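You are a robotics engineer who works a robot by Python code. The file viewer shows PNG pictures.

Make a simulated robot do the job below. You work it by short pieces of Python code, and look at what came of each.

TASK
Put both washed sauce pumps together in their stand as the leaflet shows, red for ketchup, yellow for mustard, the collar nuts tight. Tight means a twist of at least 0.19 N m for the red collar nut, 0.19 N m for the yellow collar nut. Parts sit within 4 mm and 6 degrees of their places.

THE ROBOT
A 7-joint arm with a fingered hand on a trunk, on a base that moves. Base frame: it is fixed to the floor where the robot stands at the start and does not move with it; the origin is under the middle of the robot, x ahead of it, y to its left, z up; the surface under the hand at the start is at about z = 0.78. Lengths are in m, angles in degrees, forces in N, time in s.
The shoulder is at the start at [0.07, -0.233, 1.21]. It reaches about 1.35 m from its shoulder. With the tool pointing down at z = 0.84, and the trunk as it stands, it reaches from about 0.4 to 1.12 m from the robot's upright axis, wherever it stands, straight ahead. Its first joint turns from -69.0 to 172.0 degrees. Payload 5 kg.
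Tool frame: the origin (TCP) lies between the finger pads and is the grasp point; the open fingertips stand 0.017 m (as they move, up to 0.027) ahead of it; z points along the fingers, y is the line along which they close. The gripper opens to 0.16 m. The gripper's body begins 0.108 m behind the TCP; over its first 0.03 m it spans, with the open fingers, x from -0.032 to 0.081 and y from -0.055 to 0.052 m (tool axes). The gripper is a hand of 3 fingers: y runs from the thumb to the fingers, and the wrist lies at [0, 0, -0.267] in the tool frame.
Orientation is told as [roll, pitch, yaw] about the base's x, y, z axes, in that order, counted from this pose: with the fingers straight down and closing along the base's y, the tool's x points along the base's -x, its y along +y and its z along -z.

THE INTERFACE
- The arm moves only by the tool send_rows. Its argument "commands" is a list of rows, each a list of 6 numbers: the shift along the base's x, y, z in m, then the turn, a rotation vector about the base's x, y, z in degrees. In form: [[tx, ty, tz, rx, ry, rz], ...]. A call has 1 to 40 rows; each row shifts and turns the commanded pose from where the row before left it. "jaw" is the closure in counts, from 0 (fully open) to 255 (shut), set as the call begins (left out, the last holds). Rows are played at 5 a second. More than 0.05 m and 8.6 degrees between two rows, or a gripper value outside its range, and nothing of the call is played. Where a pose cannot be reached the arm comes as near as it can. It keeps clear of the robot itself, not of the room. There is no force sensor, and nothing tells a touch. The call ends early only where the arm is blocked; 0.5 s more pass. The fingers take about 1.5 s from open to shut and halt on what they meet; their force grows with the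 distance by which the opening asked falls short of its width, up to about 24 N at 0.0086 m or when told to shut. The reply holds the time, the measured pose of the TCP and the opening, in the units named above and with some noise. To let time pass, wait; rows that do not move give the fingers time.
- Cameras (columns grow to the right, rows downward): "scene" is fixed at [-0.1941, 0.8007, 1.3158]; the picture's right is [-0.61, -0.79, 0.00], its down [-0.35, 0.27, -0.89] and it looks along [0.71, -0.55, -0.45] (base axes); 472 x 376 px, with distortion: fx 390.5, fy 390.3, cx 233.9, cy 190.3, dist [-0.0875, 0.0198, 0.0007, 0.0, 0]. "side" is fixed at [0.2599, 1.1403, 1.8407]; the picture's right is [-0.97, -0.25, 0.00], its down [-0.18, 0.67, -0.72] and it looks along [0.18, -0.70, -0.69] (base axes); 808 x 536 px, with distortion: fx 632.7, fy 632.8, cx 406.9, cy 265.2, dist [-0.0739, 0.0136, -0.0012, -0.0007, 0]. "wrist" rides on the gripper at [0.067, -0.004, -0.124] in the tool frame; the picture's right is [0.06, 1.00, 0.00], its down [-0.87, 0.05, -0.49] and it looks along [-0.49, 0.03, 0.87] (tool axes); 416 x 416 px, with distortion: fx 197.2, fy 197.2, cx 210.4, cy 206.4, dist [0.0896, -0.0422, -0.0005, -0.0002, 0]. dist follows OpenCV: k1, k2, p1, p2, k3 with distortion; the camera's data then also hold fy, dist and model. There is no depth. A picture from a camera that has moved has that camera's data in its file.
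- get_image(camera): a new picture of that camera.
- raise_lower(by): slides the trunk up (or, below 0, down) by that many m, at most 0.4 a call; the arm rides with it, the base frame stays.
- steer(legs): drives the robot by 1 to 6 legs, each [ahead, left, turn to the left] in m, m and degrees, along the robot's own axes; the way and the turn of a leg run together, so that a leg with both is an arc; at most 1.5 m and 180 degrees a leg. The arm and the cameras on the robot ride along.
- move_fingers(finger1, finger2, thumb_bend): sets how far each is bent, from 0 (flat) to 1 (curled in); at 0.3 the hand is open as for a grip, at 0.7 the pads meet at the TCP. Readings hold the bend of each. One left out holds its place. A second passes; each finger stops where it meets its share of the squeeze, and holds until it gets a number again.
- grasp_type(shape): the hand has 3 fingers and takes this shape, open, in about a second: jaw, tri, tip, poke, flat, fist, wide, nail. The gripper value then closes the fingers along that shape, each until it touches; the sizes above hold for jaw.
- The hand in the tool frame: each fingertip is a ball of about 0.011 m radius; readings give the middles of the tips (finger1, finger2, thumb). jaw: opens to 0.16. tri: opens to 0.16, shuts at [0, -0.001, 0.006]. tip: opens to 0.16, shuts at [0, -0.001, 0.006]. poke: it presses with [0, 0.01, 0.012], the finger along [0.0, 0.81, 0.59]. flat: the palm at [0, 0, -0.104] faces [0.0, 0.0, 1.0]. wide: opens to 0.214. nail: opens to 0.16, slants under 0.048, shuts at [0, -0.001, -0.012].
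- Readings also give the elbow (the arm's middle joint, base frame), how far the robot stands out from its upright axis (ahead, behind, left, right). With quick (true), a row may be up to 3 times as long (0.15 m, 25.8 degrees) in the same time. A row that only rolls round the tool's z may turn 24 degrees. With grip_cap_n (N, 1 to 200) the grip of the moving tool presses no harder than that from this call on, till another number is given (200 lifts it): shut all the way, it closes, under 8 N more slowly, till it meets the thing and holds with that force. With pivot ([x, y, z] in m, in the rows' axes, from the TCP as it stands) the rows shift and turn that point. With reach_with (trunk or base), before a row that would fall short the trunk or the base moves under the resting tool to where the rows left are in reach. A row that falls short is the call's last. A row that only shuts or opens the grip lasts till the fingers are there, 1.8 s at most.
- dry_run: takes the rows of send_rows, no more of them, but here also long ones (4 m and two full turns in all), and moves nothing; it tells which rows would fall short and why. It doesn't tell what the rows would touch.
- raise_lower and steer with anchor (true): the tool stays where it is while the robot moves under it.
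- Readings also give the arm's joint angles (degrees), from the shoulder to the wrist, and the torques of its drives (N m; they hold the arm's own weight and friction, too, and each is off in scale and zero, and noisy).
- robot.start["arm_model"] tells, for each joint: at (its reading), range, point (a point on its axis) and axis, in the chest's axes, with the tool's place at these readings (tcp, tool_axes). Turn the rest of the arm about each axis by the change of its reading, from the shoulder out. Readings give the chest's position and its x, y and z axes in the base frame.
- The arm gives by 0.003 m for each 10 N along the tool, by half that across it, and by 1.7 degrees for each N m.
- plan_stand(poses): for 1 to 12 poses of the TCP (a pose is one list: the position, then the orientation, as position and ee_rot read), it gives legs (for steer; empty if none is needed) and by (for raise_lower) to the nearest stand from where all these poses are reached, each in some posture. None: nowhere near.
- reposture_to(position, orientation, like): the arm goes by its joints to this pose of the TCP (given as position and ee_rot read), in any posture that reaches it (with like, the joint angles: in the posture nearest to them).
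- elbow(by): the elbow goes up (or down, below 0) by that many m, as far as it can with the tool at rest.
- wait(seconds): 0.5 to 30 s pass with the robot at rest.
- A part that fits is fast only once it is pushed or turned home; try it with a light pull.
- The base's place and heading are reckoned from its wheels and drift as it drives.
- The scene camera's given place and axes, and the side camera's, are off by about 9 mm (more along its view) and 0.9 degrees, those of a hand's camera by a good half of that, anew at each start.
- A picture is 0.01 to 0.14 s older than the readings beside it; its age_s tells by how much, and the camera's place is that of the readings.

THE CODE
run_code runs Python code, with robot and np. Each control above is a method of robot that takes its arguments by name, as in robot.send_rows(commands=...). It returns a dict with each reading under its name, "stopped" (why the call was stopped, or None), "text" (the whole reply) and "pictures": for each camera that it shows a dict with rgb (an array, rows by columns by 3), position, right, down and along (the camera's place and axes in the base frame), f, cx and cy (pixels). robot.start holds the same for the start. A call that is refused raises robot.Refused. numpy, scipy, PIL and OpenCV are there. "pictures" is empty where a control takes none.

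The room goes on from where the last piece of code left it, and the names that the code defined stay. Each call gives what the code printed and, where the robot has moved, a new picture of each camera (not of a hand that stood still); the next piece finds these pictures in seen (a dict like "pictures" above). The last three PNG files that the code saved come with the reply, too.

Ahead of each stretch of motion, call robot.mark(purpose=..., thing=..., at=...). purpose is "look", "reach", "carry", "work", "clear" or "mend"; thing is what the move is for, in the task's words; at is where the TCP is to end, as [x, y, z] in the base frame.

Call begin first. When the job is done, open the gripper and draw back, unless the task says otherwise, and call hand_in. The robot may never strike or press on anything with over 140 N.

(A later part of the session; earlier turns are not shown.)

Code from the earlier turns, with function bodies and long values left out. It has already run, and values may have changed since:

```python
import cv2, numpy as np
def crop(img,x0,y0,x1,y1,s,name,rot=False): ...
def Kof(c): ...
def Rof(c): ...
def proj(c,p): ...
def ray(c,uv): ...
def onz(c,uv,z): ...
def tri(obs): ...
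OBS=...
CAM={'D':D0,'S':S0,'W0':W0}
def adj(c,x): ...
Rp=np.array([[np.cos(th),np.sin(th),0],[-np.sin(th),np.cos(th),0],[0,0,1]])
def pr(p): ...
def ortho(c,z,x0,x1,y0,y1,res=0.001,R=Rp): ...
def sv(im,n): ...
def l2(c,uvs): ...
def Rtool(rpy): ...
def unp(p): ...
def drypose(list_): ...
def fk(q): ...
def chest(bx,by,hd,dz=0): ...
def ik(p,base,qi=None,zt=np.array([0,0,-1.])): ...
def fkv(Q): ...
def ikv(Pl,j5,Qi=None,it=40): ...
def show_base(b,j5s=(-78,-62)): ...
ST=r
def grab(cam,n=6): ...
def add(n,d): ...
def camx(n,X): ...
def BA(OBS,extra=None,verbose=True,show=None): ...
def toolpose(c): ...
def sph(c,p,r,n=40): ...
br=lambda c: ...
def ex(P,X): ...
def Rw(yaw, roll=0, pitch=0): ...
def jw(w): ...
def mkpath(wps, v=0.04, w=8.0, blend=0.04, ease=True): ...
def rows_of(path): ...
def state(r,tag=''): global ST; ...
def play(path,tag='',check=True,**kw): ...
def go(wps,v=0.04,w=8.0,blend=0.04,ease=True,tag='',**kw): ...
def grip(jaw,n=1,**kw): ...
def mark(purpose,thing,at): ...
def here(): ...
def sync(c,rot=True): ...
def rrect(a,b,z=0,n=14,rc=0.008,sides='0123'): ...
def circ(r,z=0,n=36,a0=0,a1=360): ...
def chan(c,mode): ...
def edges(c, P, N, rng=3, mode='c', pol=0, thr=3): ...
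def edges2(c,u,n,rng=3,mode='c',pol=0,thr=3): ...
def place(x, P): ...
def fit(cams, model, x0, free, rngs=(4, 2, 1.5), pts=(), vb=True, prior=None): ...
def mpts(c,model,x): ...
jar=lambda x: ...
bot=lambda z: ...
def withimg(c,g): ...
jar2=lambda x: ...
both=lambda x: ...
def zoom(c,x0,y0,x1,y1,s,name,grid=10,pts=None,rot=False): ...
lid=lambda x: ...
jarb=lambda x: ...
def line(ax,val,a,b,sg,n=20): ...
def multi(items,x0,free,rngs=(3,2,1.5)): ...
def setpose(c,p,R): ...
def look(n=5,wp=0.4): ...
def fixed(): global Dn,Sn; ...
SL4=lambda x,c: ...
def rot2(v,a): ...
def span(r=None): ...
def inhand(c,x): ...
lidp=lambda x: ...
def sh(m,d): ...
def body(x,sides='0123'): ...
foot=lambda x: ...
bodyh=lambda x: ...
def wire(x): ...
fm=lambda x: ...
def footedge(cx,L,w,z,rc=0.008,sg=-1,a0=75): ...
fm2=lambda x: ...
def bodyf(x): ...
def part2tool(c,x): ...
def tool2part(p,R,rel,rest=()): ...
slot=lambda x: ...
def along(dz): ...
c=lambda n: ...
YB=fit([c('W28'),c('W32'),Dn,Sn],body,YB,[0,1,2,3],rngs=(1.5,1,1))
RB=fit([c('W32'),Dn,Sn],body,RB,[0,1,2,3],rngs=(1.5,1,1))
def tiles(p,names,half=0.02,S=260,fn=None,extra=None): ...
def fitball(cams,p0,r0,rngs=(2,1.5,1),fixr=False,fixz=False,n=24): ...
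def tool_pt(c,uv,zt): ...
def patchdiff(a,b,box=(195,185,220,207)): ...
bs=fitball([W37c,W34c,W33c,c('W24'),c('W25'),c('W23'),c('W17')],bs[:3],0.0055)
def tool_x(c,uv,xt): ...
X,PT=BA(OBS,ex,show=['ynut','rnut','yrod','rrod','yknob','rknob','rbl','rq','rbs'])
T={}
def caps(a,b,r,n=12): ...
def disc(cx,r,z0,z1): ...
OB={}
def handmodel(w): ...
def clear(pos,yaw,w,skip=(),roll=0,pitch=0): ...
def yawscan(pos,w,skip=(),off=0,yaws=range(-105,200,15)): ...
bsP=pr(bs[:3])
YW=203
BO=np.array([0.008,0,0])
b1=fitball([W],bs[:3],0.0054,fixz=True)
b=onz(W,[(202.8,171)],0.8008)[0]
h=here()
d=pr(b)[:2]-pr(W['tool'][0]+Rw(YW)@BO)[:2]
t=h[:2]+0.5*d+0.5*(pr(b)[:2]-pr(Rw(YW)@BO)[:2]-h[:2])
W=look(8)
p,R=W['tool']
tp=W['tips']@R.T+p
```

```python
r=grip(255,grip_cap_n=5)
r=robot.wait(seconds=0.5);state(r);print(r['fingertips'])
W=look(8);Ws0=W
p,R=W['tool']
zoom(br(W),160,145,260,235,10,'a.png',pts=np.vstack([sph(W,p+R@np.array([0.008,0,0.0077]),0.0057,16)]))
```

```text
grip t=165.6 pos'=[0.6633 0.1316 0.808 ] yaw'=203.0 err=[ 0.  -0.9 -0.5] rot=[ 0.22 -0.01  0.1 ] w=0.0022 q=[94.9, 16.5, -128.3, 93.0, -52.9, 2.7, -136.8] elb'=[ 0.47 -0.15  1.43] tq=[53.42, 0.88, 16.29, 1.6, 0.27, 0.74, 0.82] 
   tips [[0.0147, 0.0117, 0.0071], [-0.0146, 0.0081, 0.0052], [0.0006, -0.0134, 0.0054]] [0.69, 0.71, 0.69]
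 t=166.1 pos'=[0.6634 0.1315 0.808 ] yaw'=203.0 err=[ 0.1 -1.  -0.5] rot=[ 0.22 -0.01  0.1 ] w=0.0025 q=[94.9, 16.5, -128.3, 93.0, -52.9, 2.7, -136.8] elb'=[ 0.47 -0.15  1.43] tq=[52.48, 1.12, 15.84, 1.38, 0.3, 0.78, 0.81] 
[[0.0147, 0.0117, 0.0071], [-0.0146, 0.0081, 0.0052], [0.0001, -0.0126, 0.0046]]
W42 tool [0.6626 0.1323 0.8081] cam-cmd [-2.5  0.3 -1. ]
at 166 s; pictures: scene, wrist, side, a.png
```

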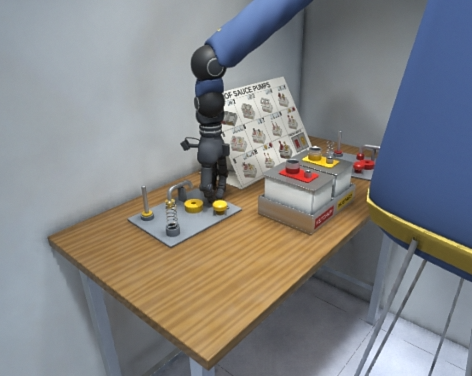

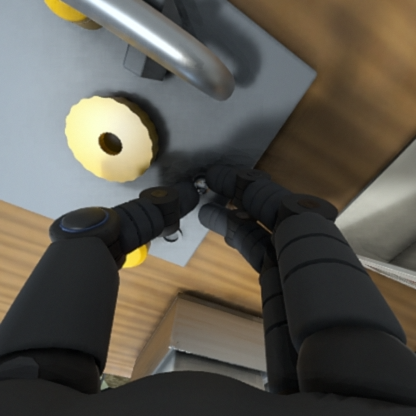

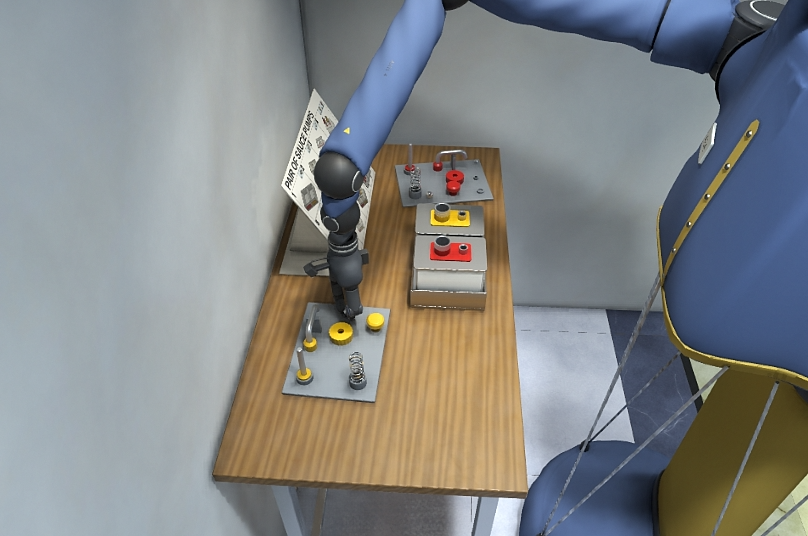

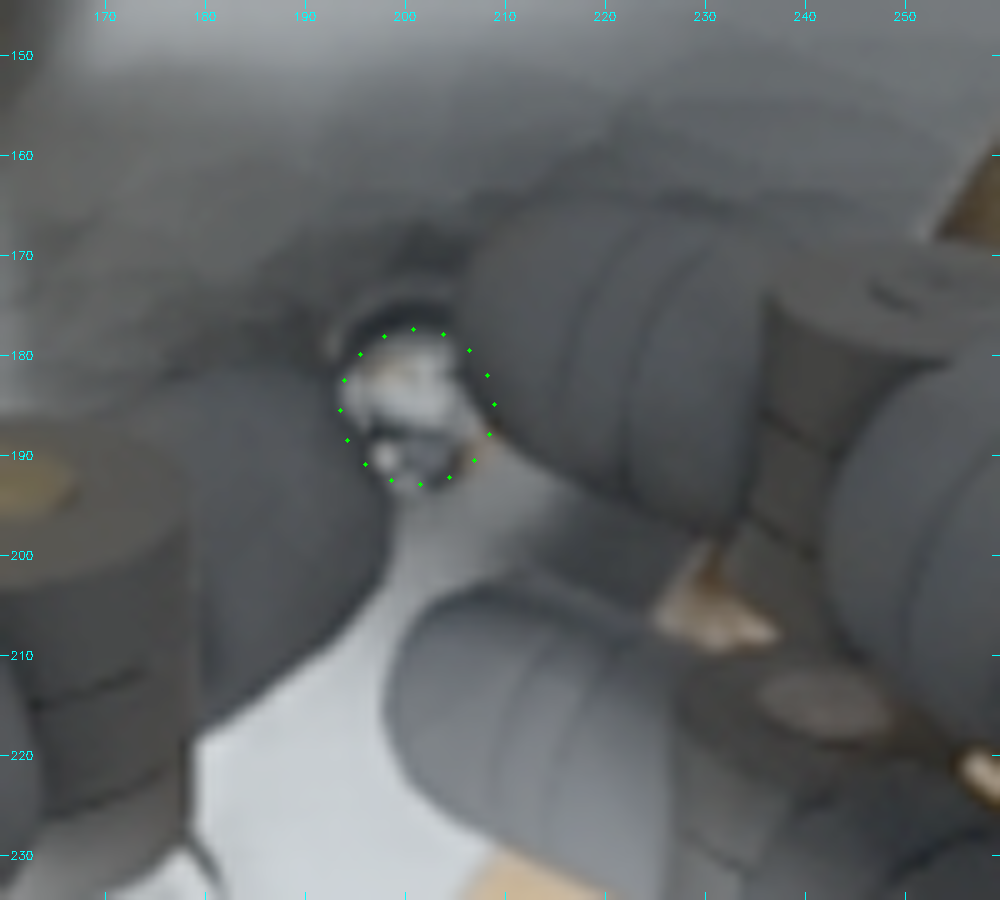

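```python
OUTY=pr(place(YB,np.array([0.0455,0,-0.017]))[0]);print(OUTY)
mark('carry','small ball of the yellow pump',[OUTY[0]-0.008,OUTY[1],0.94])
h=here()
go([[h[0],h[1],0.822,YW]],v=0.005);print(ST['fingertips'])
W=look(8)
p,R=W['tool']
zoom(br(W),160,145,260,235,10,'a.png',pts=np.vstack([sph(W,p+R@np.array([0.008,0,0.0077]),0.0057,16)]))
```

```text
[ 0.4197 -0.077   0.9173]
 t=167.6 pos'=[0.6638 0.1323 0.8209] yaw'=203.0 err=[ 0.5 -0.2 -1.1] rot=[ 0.22 -0.01  0.1 ] w=0.0025 q=[95.8, 16.8, -127.9, 93.8, -53.5, 3.2, -136.5] elb'=[ 0.47 -0.15  1.44] tq=[53.23, 0.61, 16.41, 2.1, 0.44, 0.85, 0.83] 
[[0.0147, 0.0117, 0.0071], [-0.0146, 0.0081, 0.0052], [0.0001, -0.0126, 0.0046]]
W43 tool [0.6632 0.133  0.8215] cam-cmd [-0.9  1.9 -0.5]
at 168 s; pictures: scene, wrist, side, a.png
```

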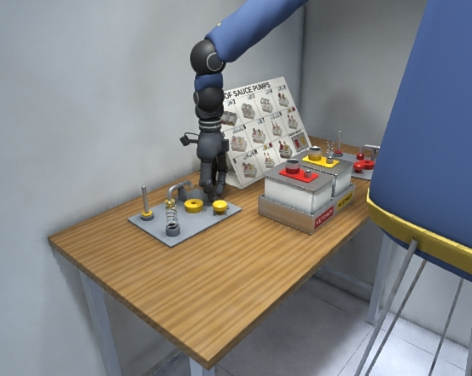

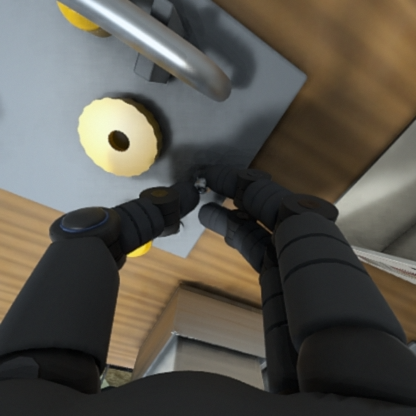

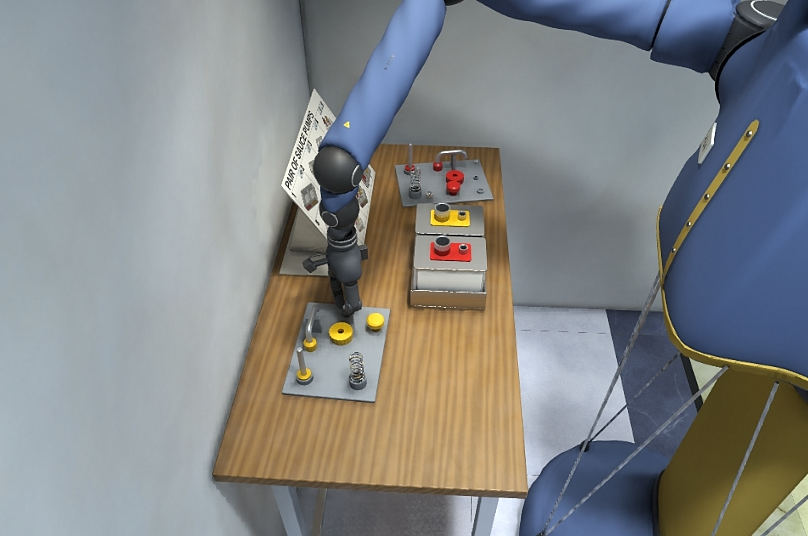

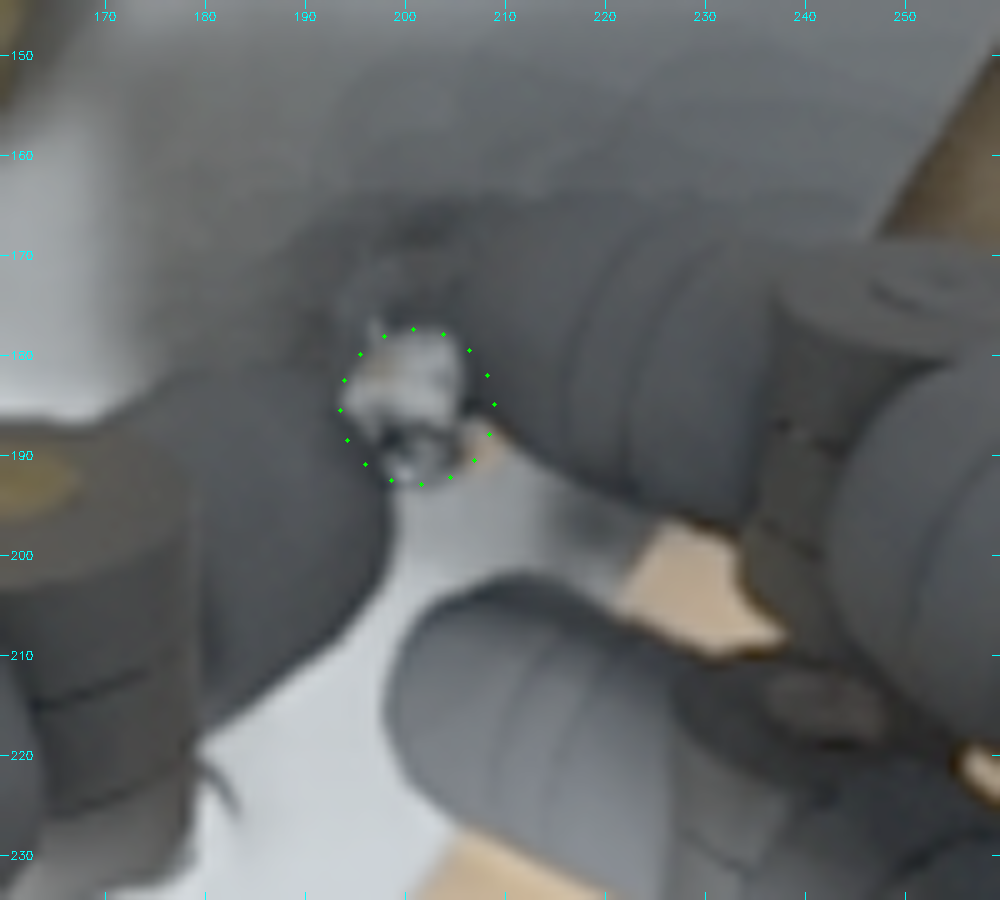

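```python
BO3=np.array([0.008,0,0.0077]);h=here()
t=OUTY[:2]-pr(Rw(182)@BO3)[:2]
go([[h[0]-0.005,h[1],0.93,200],[0.56,0.06,0.975,192],[t[0],t[1]+0.005,0.975,182],[*t,0.950,182]],v=0.028,blend=0.035);print(ST['fingertips'])
W=look(8)
YB1=fit([W],body,YB,[0,1,3],rngs=(2,1.5,1))
outl=lambda x:[(*circ(x[6],n=28),'g',1),(*circ(x[7],n=28),'c',0)]
p,R=W['tool']
zoom(br(W),140,60,270,235,6.5,'a.png',pts=np.vstack([sph(W,p+R@BO3,0.0057,16),mpts(W,body,YB1)]))
print(pr(place(YB1,np.array([0.0455,0,-0.017]))[0]),pr(p+R@BO3))
```

```text
t=172.2 pos'=[ 0.4114 -0.0777  0.9481] yaw'=182.0 err=[-0.3 -0.4 -1.9] rot=[-0.01  0.3   0.2 ] w=0.0025 q=[104.6, 53.5, -124.3, 130.4, -67.5, -7.5, -118.8] elb'=[ 0.23 -0.42  1.48] tq=[35.74, -6.05, 15.9, 5.15, 0.39, 0.93, 0.83] 
[[0.0147, 0.0117, 0.0071], [-0.0146, 0.0081, 0.0052], [0.0001, -0.0126, 0.0046]]
W44 tool [ 0.411  -0.0771  0.9489] cam-cmd [-2.   1.  -1.8]
fit [  0.4654  -0.0759   0.9343 180.9403   0.       0.       0.0153   0.0455  -0.017    0.0074   0.019    0.09     0.0565  -0.0303] med 0.32 n 64 in 52
[ 0.4199 -0.0766  0.9173] [ 0.419  -0.0768  0.9412]
at 172 s; pictures: scene, wrist, side, a.png
```

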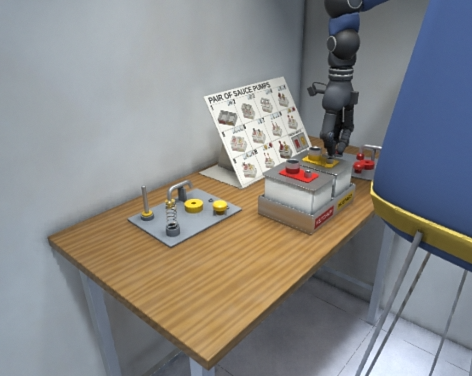

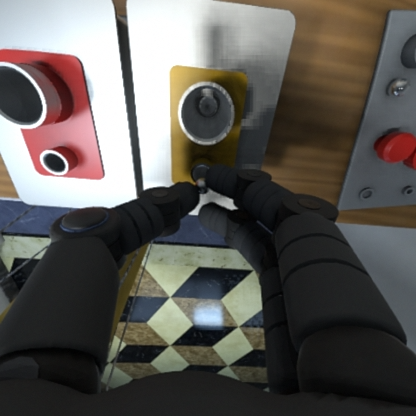

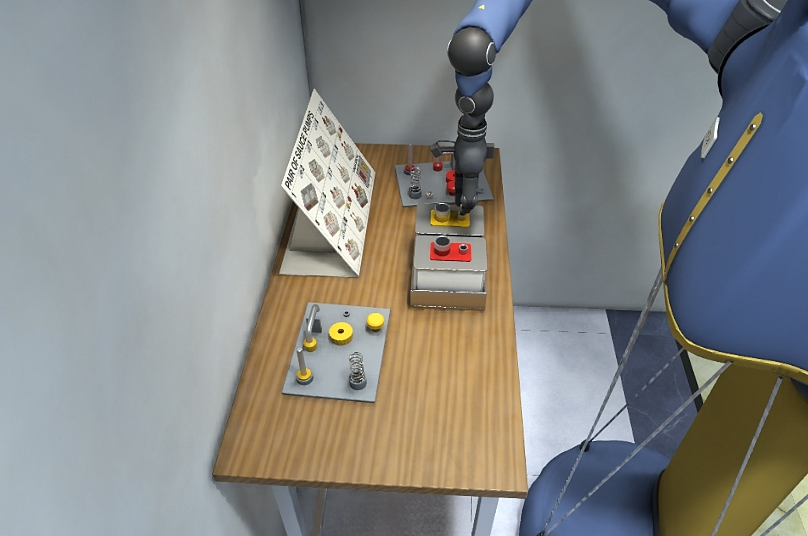

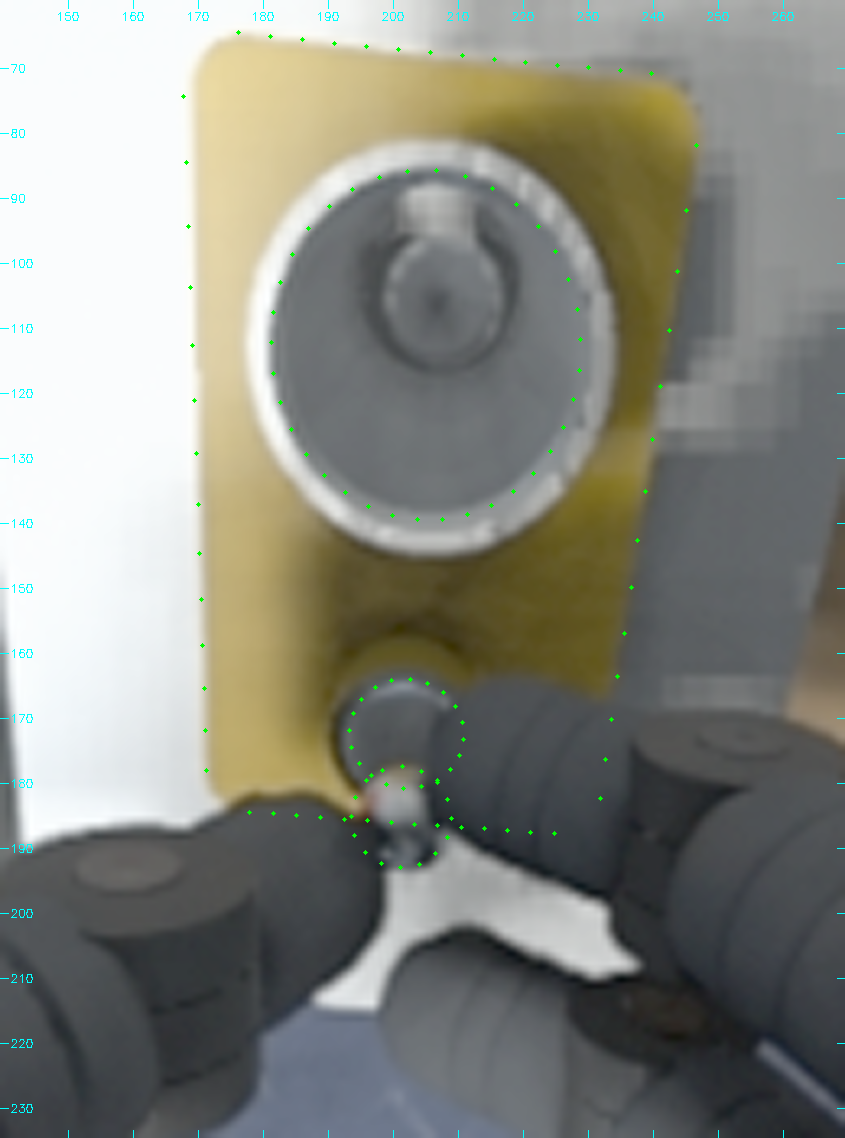

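```python
h=here()
go([[h[0]+0.0006,h[1]+0.0002,0.9365,182]],v=0.005)
W=look(6);p,R=W['tool']
YB1=fit([W],body,YB,[0,1],rngs=(2,1.5,1))
d=pr(place(YB1,np.array([0.0455,0,-0.017]))[0])-pr(p+R@BO3);print(d)
a1=zoom(br(W),160,140,250,230,7,None,pts=np.vstack([sph(W,p+R@BO3,0.0057,16),mpts(W,body,YB1)]))
assert np.linalg.norm(d[:2])<0.0015
grip(jw(0.016))
W=look(6)
sv(np.hstack([a1,zoom(br(W),160,140,250,230,7,None)]),'a.png')
```

```text
t=173.7 pos'=[ 0.4115 -0.0774  0.9363] yaw'=182.0 err=[-0.8 -0.3 -0.2] rot=[-0.01  0.3   0.2 ] w=0.0025 q=[103.2, 53.2, -124.5, 129.6, -66.8, -8.6, -119.4] elb'=[ 0.23 -0.42  1.47] tq=[35.67, -4.82, 15.4, 5.81, 0.48, 0.83, 0.82] 
W45 tool [ 0.4117 -0.0773  0.9359] cam-cmd [-1.2 -0.4 -1.9]
fit [  0.465   -0.076    0.9343 181.1096   0.       0.       0.0153   0.0455  -0.017    0.0074   0.019    0.09     0.0565  -0.0303] med 0.35 n 64 in 52
[-0.0002  0.0001 -0.0108]
grip t=175.0 pos'=[ 0.4113 -0.0775  0.9363] yaw'=182.0 err=[-1.  -0.4 -0.2] rot=[-0.01  0.3   0.2 ] w=0.014 q=[103.2, 53.3, -124.5, 129.6, -66.8, -8.6, -119.4] elb'=[ 0.23 -0.42  1.47] tq=[35.95, -5.13, 15.84, 5.22, 0.43, 0.95, 0.78] 
   tips [[0.0149, 0.0182, 0.0066], [-0.0151, 0.0178, 0.0054], [-0.0004, -0.0191, 0.0047]] [0.66, 0.66, 0.67]
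W46 tool [ 0.4116 -0.0774  0.9359] cam-cmd [-1.4 -0.5 -1.8]
at 175 s; pictures: scene, wrist, side, a.png
```

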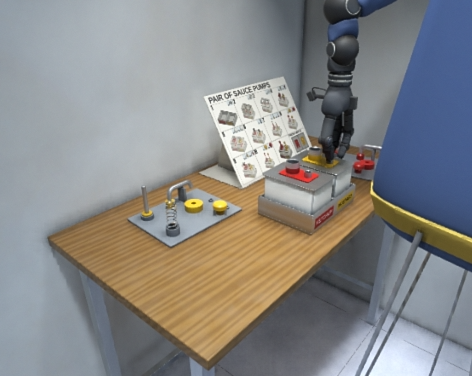

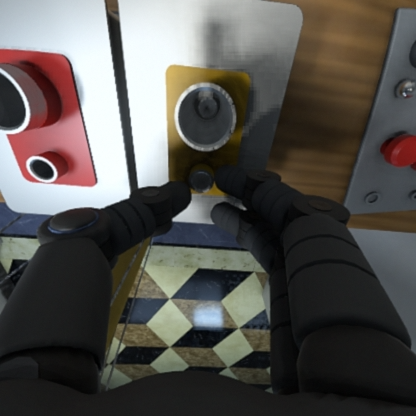

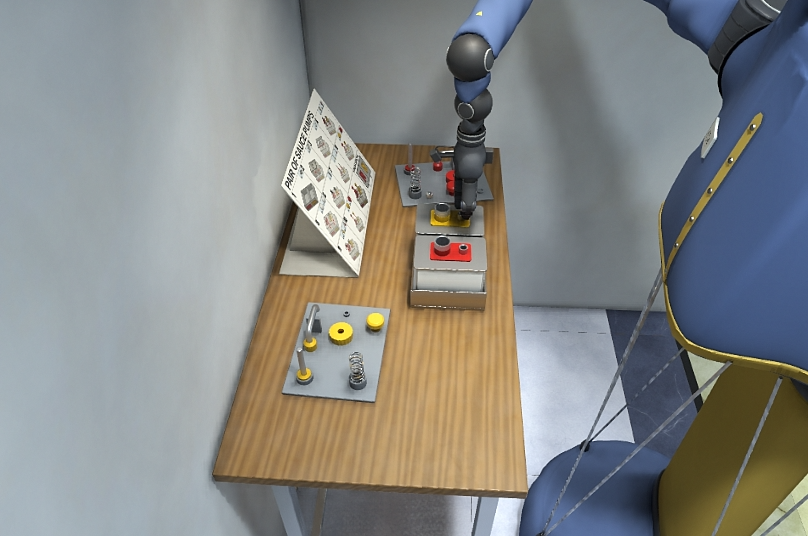

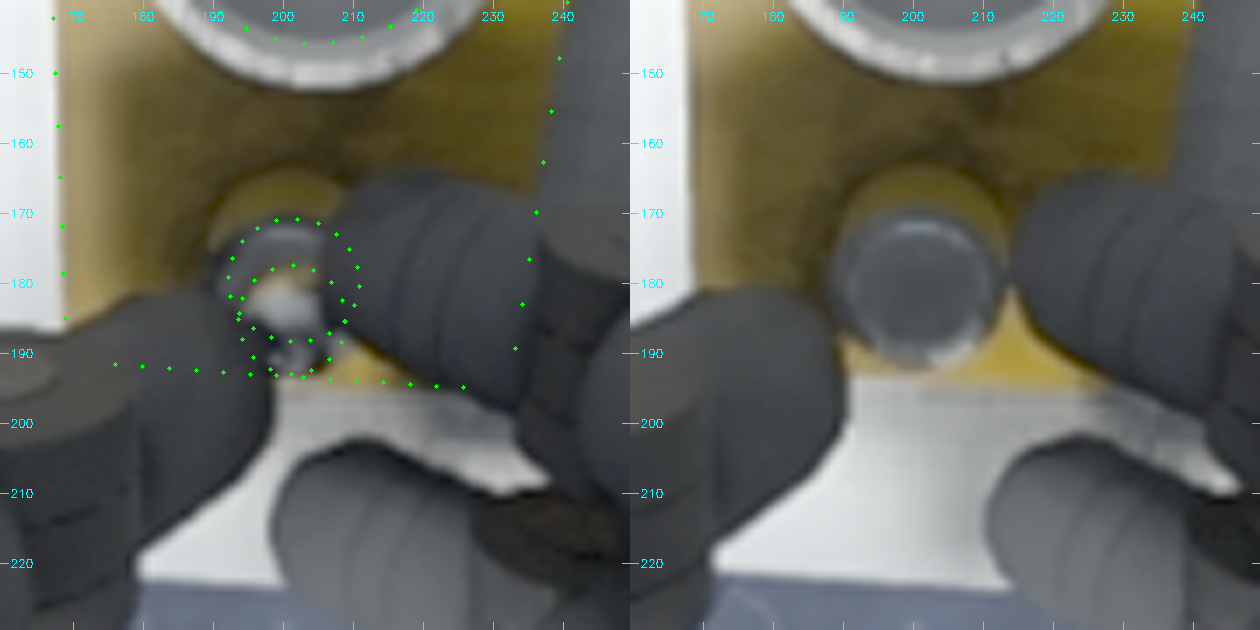

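```python
CT=W['tool'][1].T@(W['position']-W['tool'][0]);print(CT)
mark('reach','small ball of the red pump',[0.36,-0.47,0.807])
t=OUTY[:2]-pr(Rw(180)@CT)[:2];h=here()
go([[h[0]-0.005,h[1],0.957,182],[*t,0.965,180]],v=0.03,blend=0.015)
W=look(12)
u=proj(W,unp(OUTY))[0].round().astype(int)
a1=zoom(br(W),u[0]-25,u[1]-25,u[0]+25,u[1]+25,12,None)
sv(a1,'a.png')
q=pr(PT['rq']);yawscan([q[0],q[1],0.805],0.024,off=0.008,yaws=range(160,200,5))
d=robot.dry_run(commands=[rows_of([[0.36,-0.47,0.92,172,0,0]])[0],[0,0,-0.115,0,0,0]]);print(d['text'])
```

```text
[ 0.06781521  0.00280327 -0.12714423]
 t=176.4 pos'=[ 0.3519 -0.076   0.9634] yaw'=180.0 err=[ 0.  -1.8 -1.6] rot=[0.3 0.  0.1] w=0.0147 q=[106.3, 57.4, -124.7, 138.2, -69.3, -9.4, -113.1] elb'=[ 0.2  -0.44  1.48] tq=[32.51, -7.59, 15.13, 5.44, 0.4, 0.92, 0.72] 
W47 tool [ 0.3516 -0.0744  0.9634] cam-cmd [-0.9  1.2 -3.9]
[(160, 0.009, 'rspout'), (165, 0.012, 'rspout'), (170, 0.015, 'rspout'), (175, 0.017, 'rspout'), (180, 0.02, 'rspout'), (185, 0.023, 'rspout'), (190, 0.025, 'rspout'), (195, 0.027, 'rspout')]
every row is in reach
fingertips at the last pose, as now bent (base frame): [[0.463, -0.405, 0.798], [0.433, -0.407, 0.798], [0.446, -0.369, 0.799]]
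at 176 s; pictures: scene, wrist, side, a.png
```

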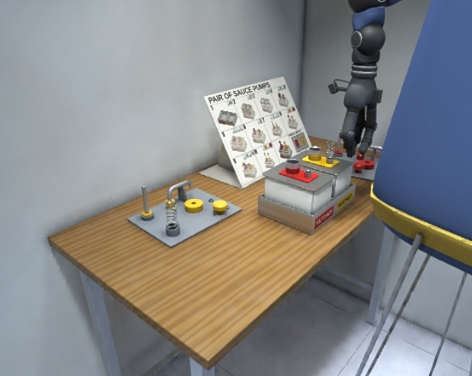

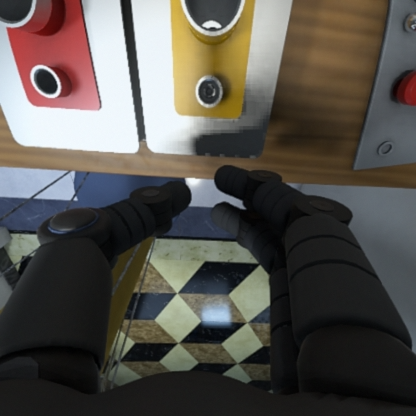

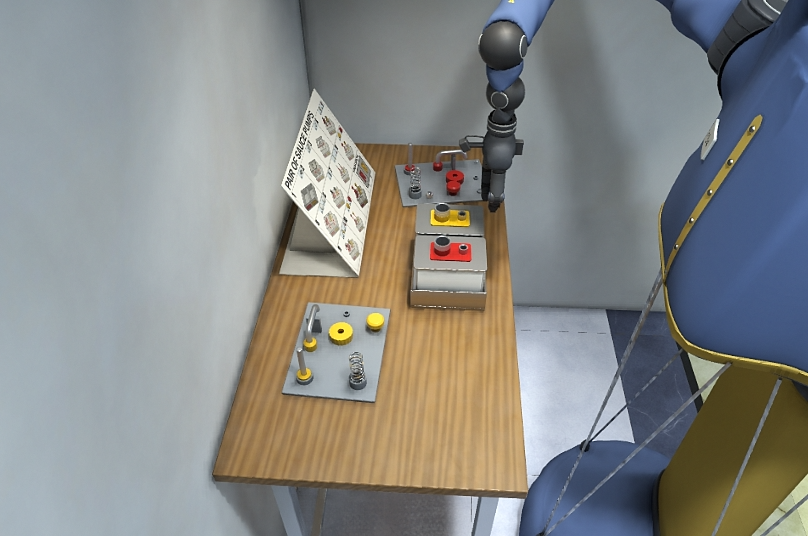

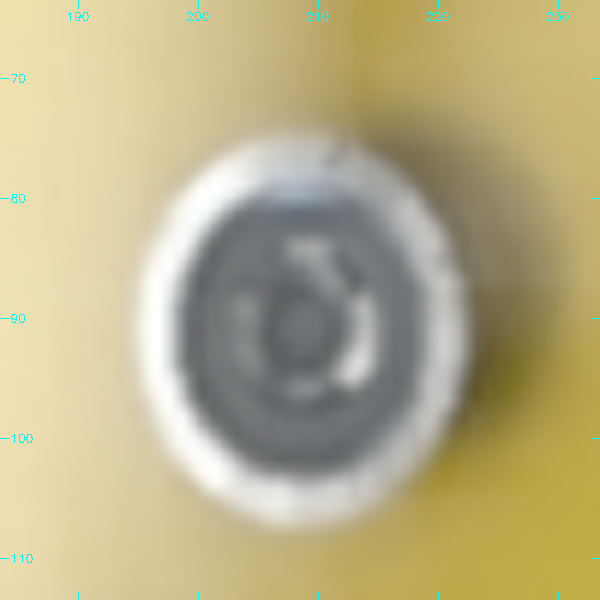

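```python
YW=175
t=q[:2]-pr(Rw(YW)@BO)[:2]
go([[0.355,-0.40,0.94,176],[*t,0.90,YW],[*t,0.845,YW]],jaw=jw(0.024),blend=0.04);print(ST['fingertips'])
W=look(10)
zoom(br(W),130,110,290,250,7,'a.png',pts=sph(W,unp([q[0],q[1],0.796]),0.006,12))
sv(ortho(dict(W,rgb=br(W)),0.79,0.32,0.46,-0.52,-0.36,0.00015),'b.png')
```

```text
t=179.7 pos'=[ 0.3608 -0.4712  0.8421] yaw'=175.0 err=[ 1.  -1.3 -2.9] rot=[0.03 0.3  0.1 ] w=0.0235 q=[99.8, 80.5, -127.4, 99.7, -62.6, -3.3, -166.8] elb'=[-0.01 -0.5   1.41] tq=[24.44, -7.32, 17.35, 3.87, 0.51, 0.78, 0.86] 
[[0.0153, 0.0216, 0.0061], [-0.0147, 0.0231, 0.0067], [0.0009, -0.024, 0.0046]]
W48 tool [ 0.3599 -0.4701  0.8431] cam-cmd [-0.7  0.7 -3.5]
at 180 s; pictures: scene, wrist, side, a.png, b.png
```

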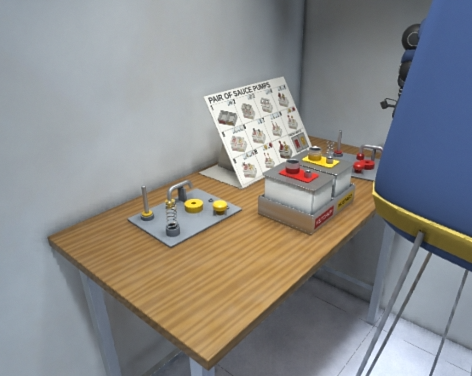

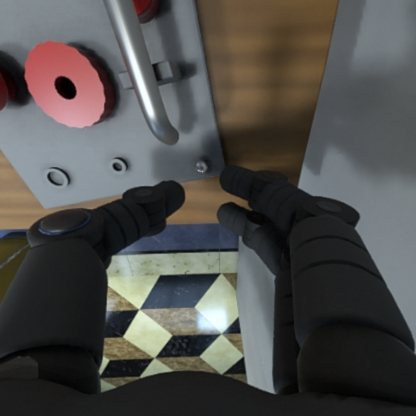

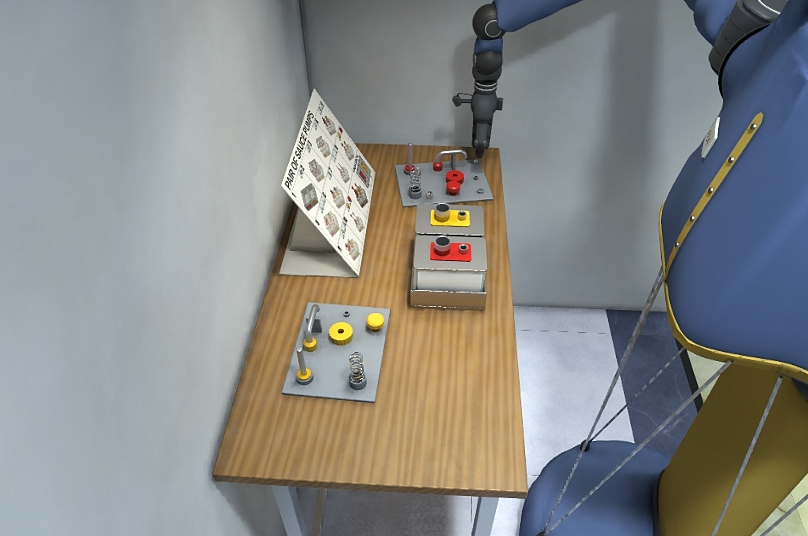

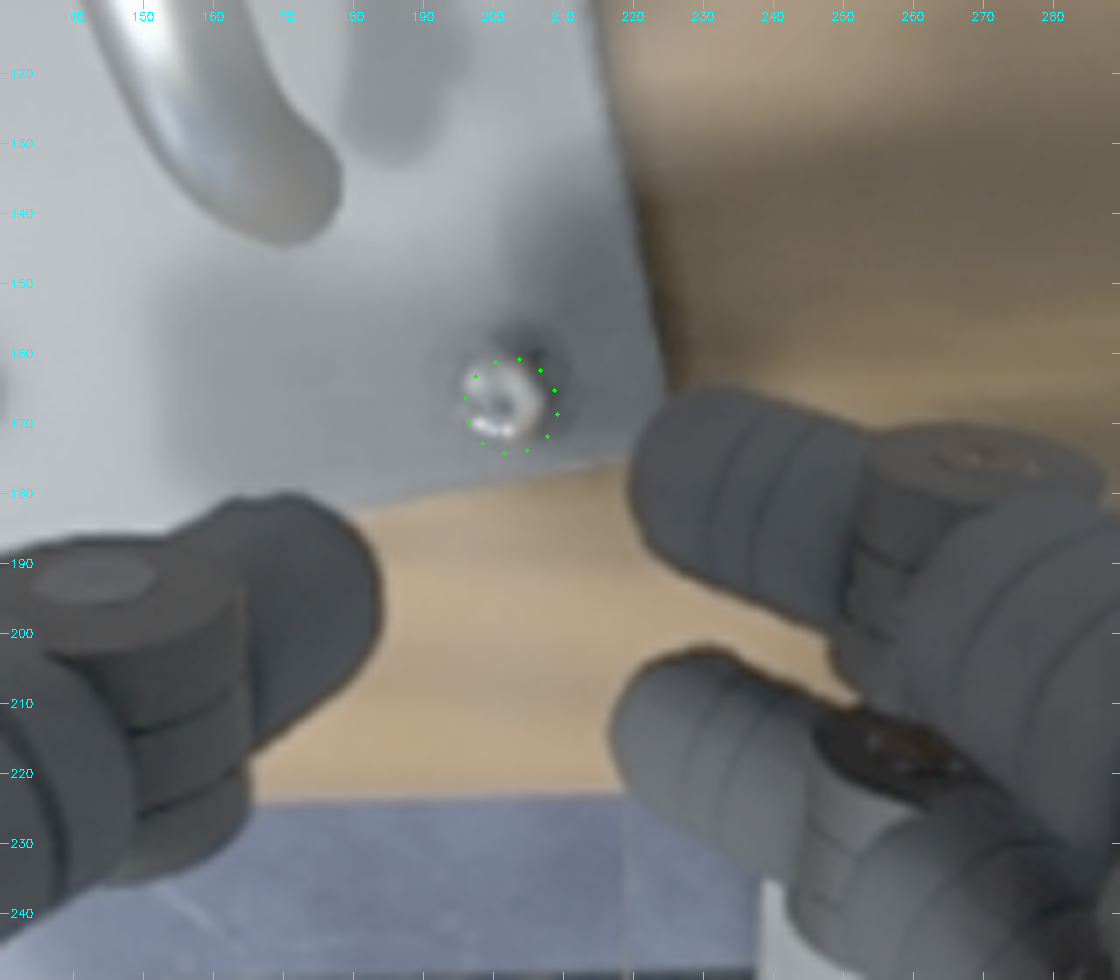

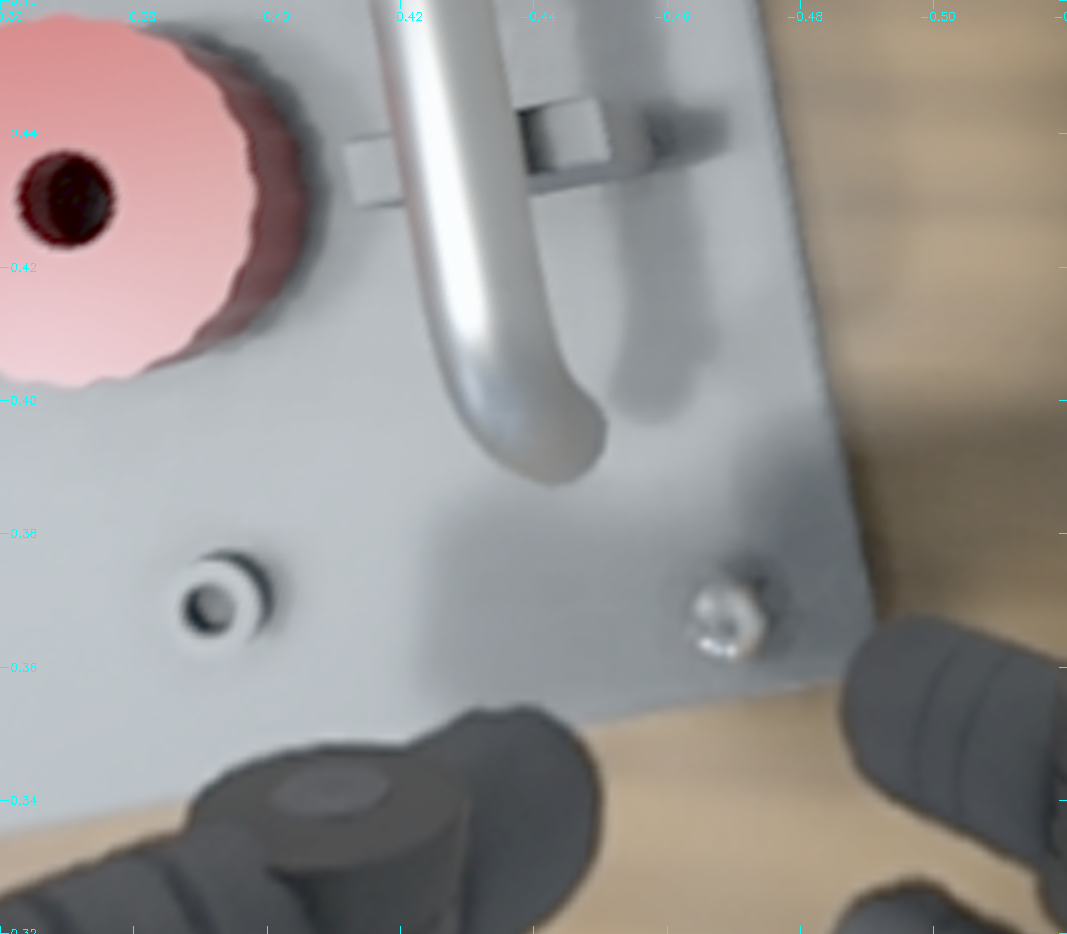

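```python
def raw(cn,wp=0.0):
    c_=CAM[cn];p=wp*c_['cmd'][0]+(1-wp)*((c_['tool'][0]-0.4*c_['cmd'][0])/0.6);c_['tool']=(p,c_['tool'][1]);setpose(c_,*c_['tool']);return camx(cn,X)
W=raw('W48',0.1);print(pr(W['tool'][0]))
print('nut hole',pr(onz(W,[(65.5,87.3)],0.806)),pr(PT['rnut']))
b=onz(W,[(201.3,166.8)],0.796)[0];print(pr(b))
BO=np.array([0.0077,0,0])
h=here();d=pr(b)[:2]-pr(W['tool'][0]+Rw(YW)@BO)[:2];print(d)
t=h[:2]+d
go([[*t,0.817,YW]],v=0.008)
W=look(10,wp=0.1);p,R=W['tool']
zoom(br(W),160,145,260,235,10,'a.png',pts=sph(W,np.r_[(p+R@BO)[:2],0.796],0.006,16))
```

```text
[ 0.36   -0.4702  0.8421]
nut hole [[ 0.4301 -0.3805  0.806 ]] [ 0.4299 -0.3809  0.8061]
[ 0.369  -0.4696  0.796 ]
[0.0014 0.0013]
 t=181.9 pos'=[ 0.3615 -0.4696  0.8165] yaw'=175.0 err=[ 0.3 -1.  -0.5] rot=[0.02 0.2  0.2 ] w=0.0235 q=[95.0, 79.5, -125.5, 98.3, -59.7, -3.7, -167.0] elb'=[-0.01 -0.49  1.4 ] tq=[24.86, -3.26, 17.04, 3.88, 0.38, 1.0, 0.8] 
W49 tool [ 0.3612 -0.4686  0.8165] cam-cmd [-0.2  0.9 -0.6]
at 182 s; pictures: scene, wrist, side, a.png
```

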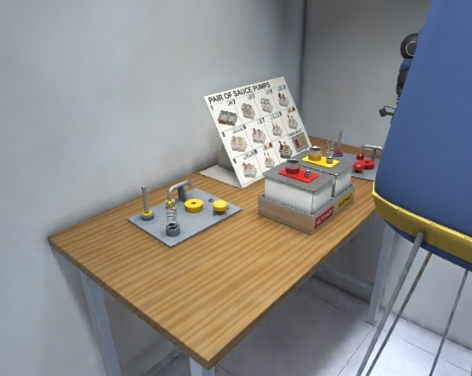

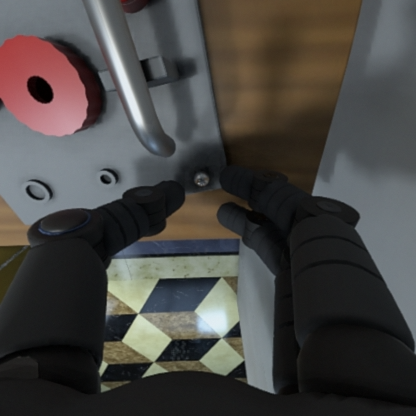

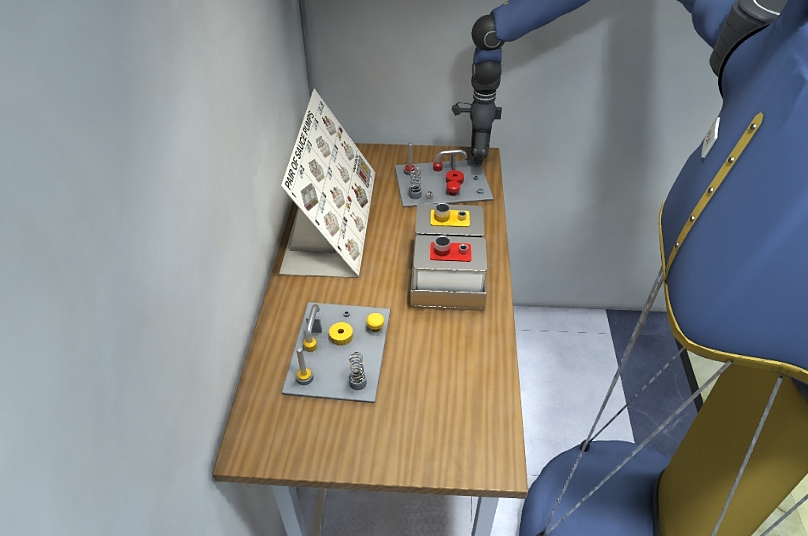

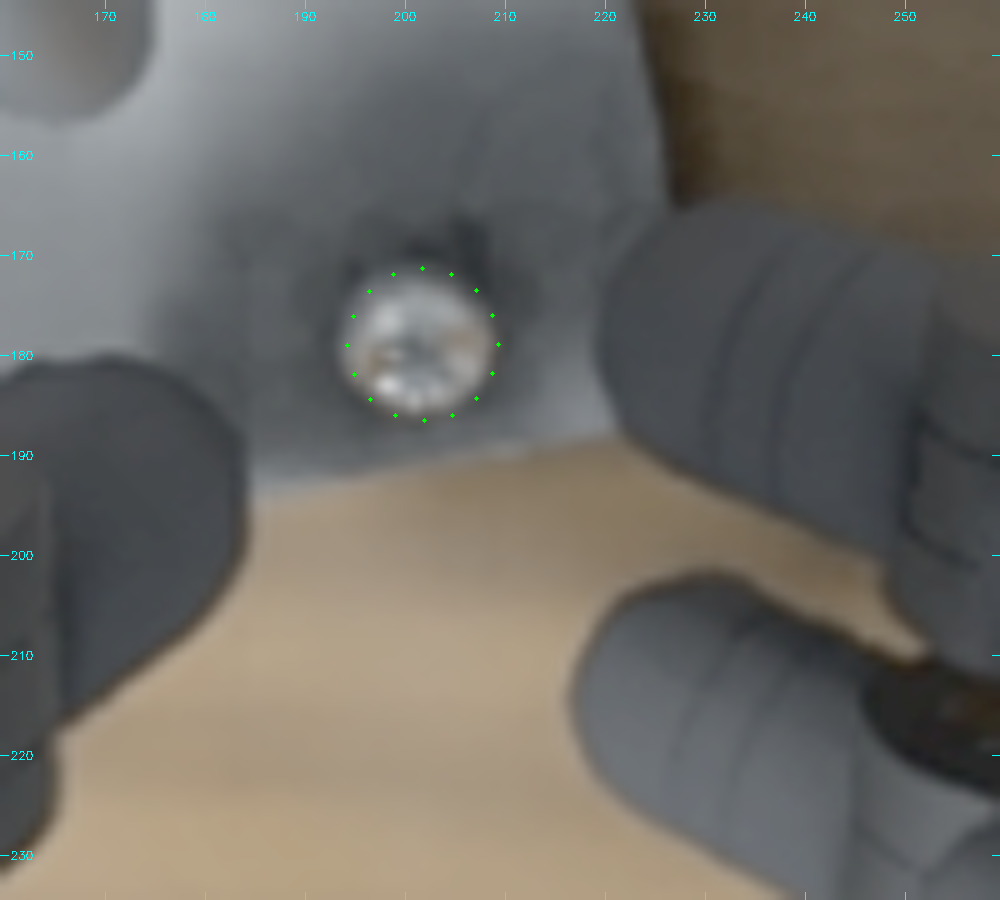

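```python
def tqavg(n=3):
    return np.mean([robot.wait(seconds=0.5)['joint torques'] for i in range(n)],0)
tq0=np.array(ST['joint torques']);h=here()
go([[h[0],h[1]+0.0002,0.8070,YW]],v=0.004)
print(np.array(ST['joint torques'])-tq0)
W=look(8,wp=0.2);p,R=W['tool']
a1=zoom(br(W),165,150,245,225,8,None,pts=sph(W,np.r_[(p+R@BO)[:2],0.796],0.006,16))
r=grip(255,grip_cap_n=3)
r=robot.wait(seconds=0.5);state(r);print(r['fingertips'])
W=look(8,wp=0.2);Ws0=W;p,R=W['tool']
sv(np.hstack([a1,zoom(br(W),165,150,245,225,8,None,pts=sph(W,np.r_[(p+R@BO)[:2],0.796],0.006,16))]),'a.png')
```

```text
t=183.4 pos'=[ 0.3618 -0.4678  0.8069] yaw'=175.0 err=[ 0.6  0.6 -0.1] rot=[0.11 0.09 0.1 ] w=0.0235 q=[94.0, 79.0, -125.6, 97.8, -58.5, -3.7, -167.0] elb'=[-0.   -0.49  1.4 ] tq=[23.63, -1.91, 15.84, 3.22, 0.28, 0.94, 0.79] 
[-1.23  1.35 -1.2  -0.66 -0.1  -0.06 -0.01]
W50 tool [ 0.3614 -0.4677  0.8069] cam-cmd [-0.1  1.2 -0.2]
grip t=184.8 pos'=[ 0.3616 -0.4679  0.8068] yaw'=175.0 err=[ 0.4  0.5 -0.2] rot=[0.12 0.19 0.2 ] w=0.0 q=[94.0, 79.0, -125.6, 97.8, -58.6, -3.7, -167.0] elb'=[-0.   -0.49  1.4 ] tq=[24.26, -1.45, 16.07, 3.99, 0.47, 0.77, 0.82] 
   tips [[0.0154, 0.0123, 0.0062], [-0.0151, 0.0074, 0.0054], [0.0, -0.0106, 0.0058]] [0.69, 0.71, 0.7]
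 t=185.3 pos'=[ 0.3616 -0.468   0.8068] yaw'=175.0 err=[ 0.4  0.4 -0.2] rot=[0.12 0.19 0.2 ] w=0.0 q=[94.0, 79.0, -125.6, 97.9, -58.6, -3.7, -167.0] elb'=[-0.   -0.49  1.4 ] tq=[24.71, -1.93, 16.51, 4.13, 0.39, 0.87, 0.77] 
[[0.0143, 0.0108, 0.0064], [-0.0138, 0.0044, 0.0053], [0.0, -0.0106, 0.0058]]
W51 tool [ 0.3612 -0.4678  0.8068] cam-cmd [-0.4  1.  -0.2]
at 185 s; pictures: scene, wrist, side, a.png
```

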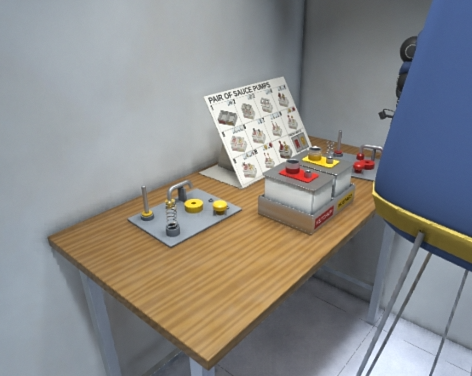

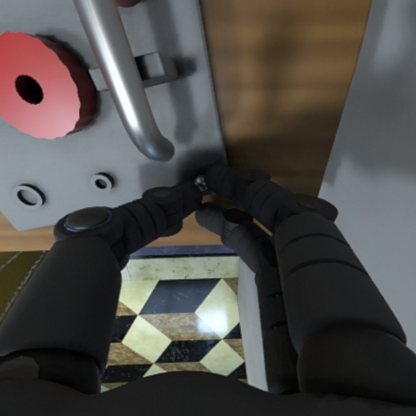

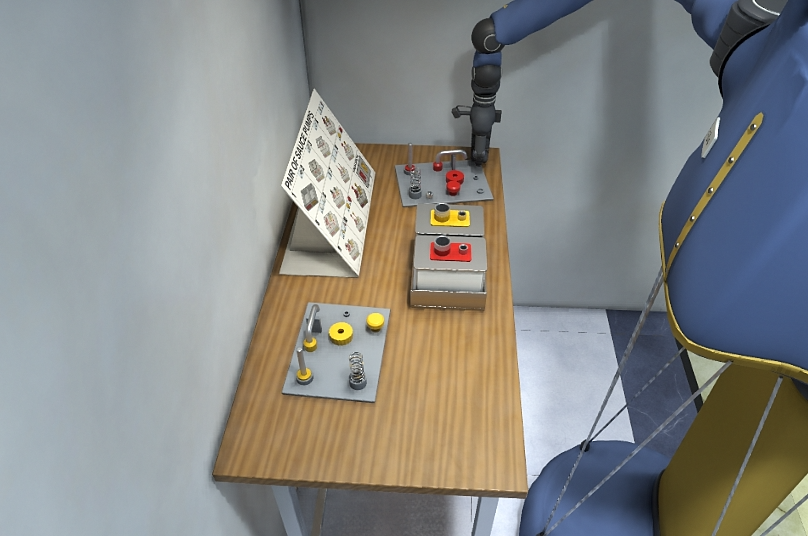

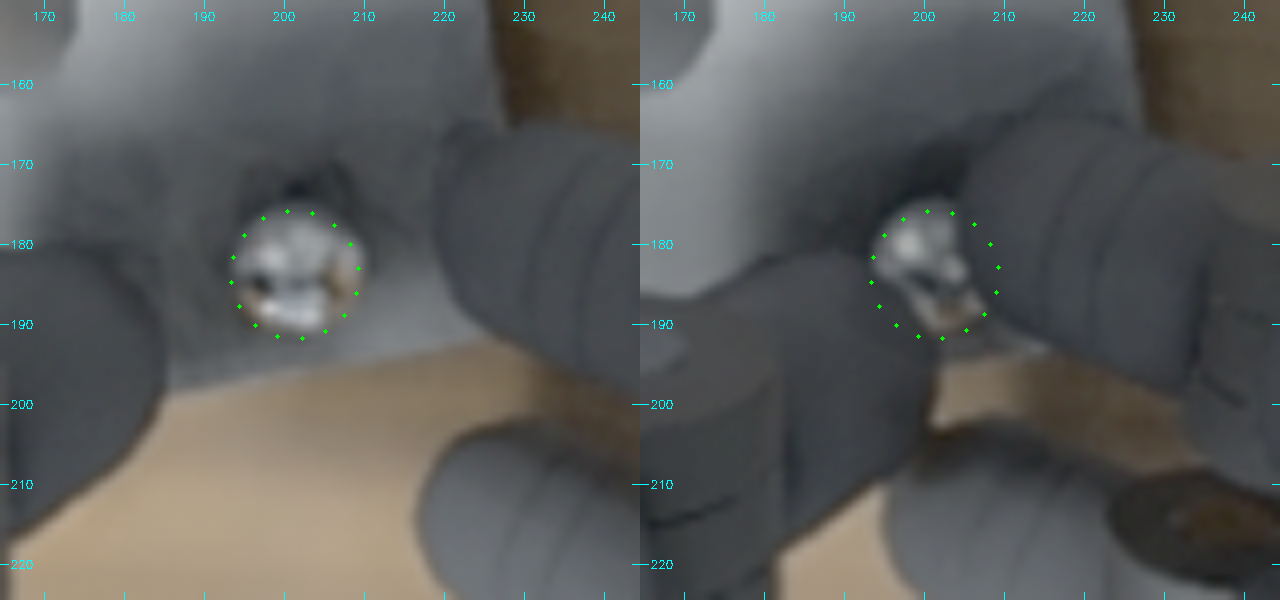

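```python
OUTR=pr(place(RB,np.array([0.0455,0,-0.017]))[0]);print(OUTR)
mark('carry','small ball of the red pump',[OUTR[0]-0.008,OUTR[1],0.94])
h=here()
go([[h[0],h[1],0.8135,YW]],v=0.002);print(ST['fingertips'])
Wa=look(8,wp=0.2)
r=robot.wait(seconds=1.0);state(r);print(r['fingertips'])
W=look(8,wp=0.2)
pts=sph(Ws0,np.r_[(Ws0['tool'][0]+Ws0['tool'][1]@BO)[:2],0.796],0.006,16)
sv(np.hstack([zoom(br(w),182,165,222,205,11,None,pts=pts) for w in(Ws0,Wa,W)]),'a.png')
```

```text
[0.4172 0.0388 0.9158]
 t=186.8 pos'=[ 0.3613 -0.4695  0.8121] yaw'=175.0 err=[ 0.1 -1.1 -1.4] rot=[-0.08  0.21  0.2 ] w=0.0 q=[94.4, 79.3, -125.2, 98.1, -59.4, -3.7, -167.1] elb'=[-0.   -0.49  1.4 ] tq=[25.48, -2.27, 17.64, 3.45, 0.36, 1.01, 0.72] 
[[0.0151, 0.0086, 0.0052], [-0.0146, 0.0061, 0.0066], [-0.0002, -0.0094, 0.0031]]
W52 tool [ 0.3611 -0.4688  0.8131] cam-cmd [-0.3  0.2  0.5]
 t=187.8 pos'=[ 0.3613 -0.4695  0.8121] yaw'=175.0 err=[ 0.1 -1.1 -1.4] rot=[-0.08  0.21  0.2 ] w=0.0 q=[94.4, 79.3, -125.2, 98.1, -59.4, -3.7, -167.1] elb'=[-0.   -0.49  1.4 ] tq=[24.53, -2.6, 17.16, 3.85, 0.5, 0.88, 0.82] 
[[0.0145, 0.0079, 0.0058], [-0.0146, 0.0061, 0.0066], [-0.0002, -0.0094, 0.0031]]
W53 tool [ 0.3612 -0.4688  0.8131] cam-cmd [-0.2  0.1  0.4]
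at 188 s; pictures: scene, wrist, side, a.png
```

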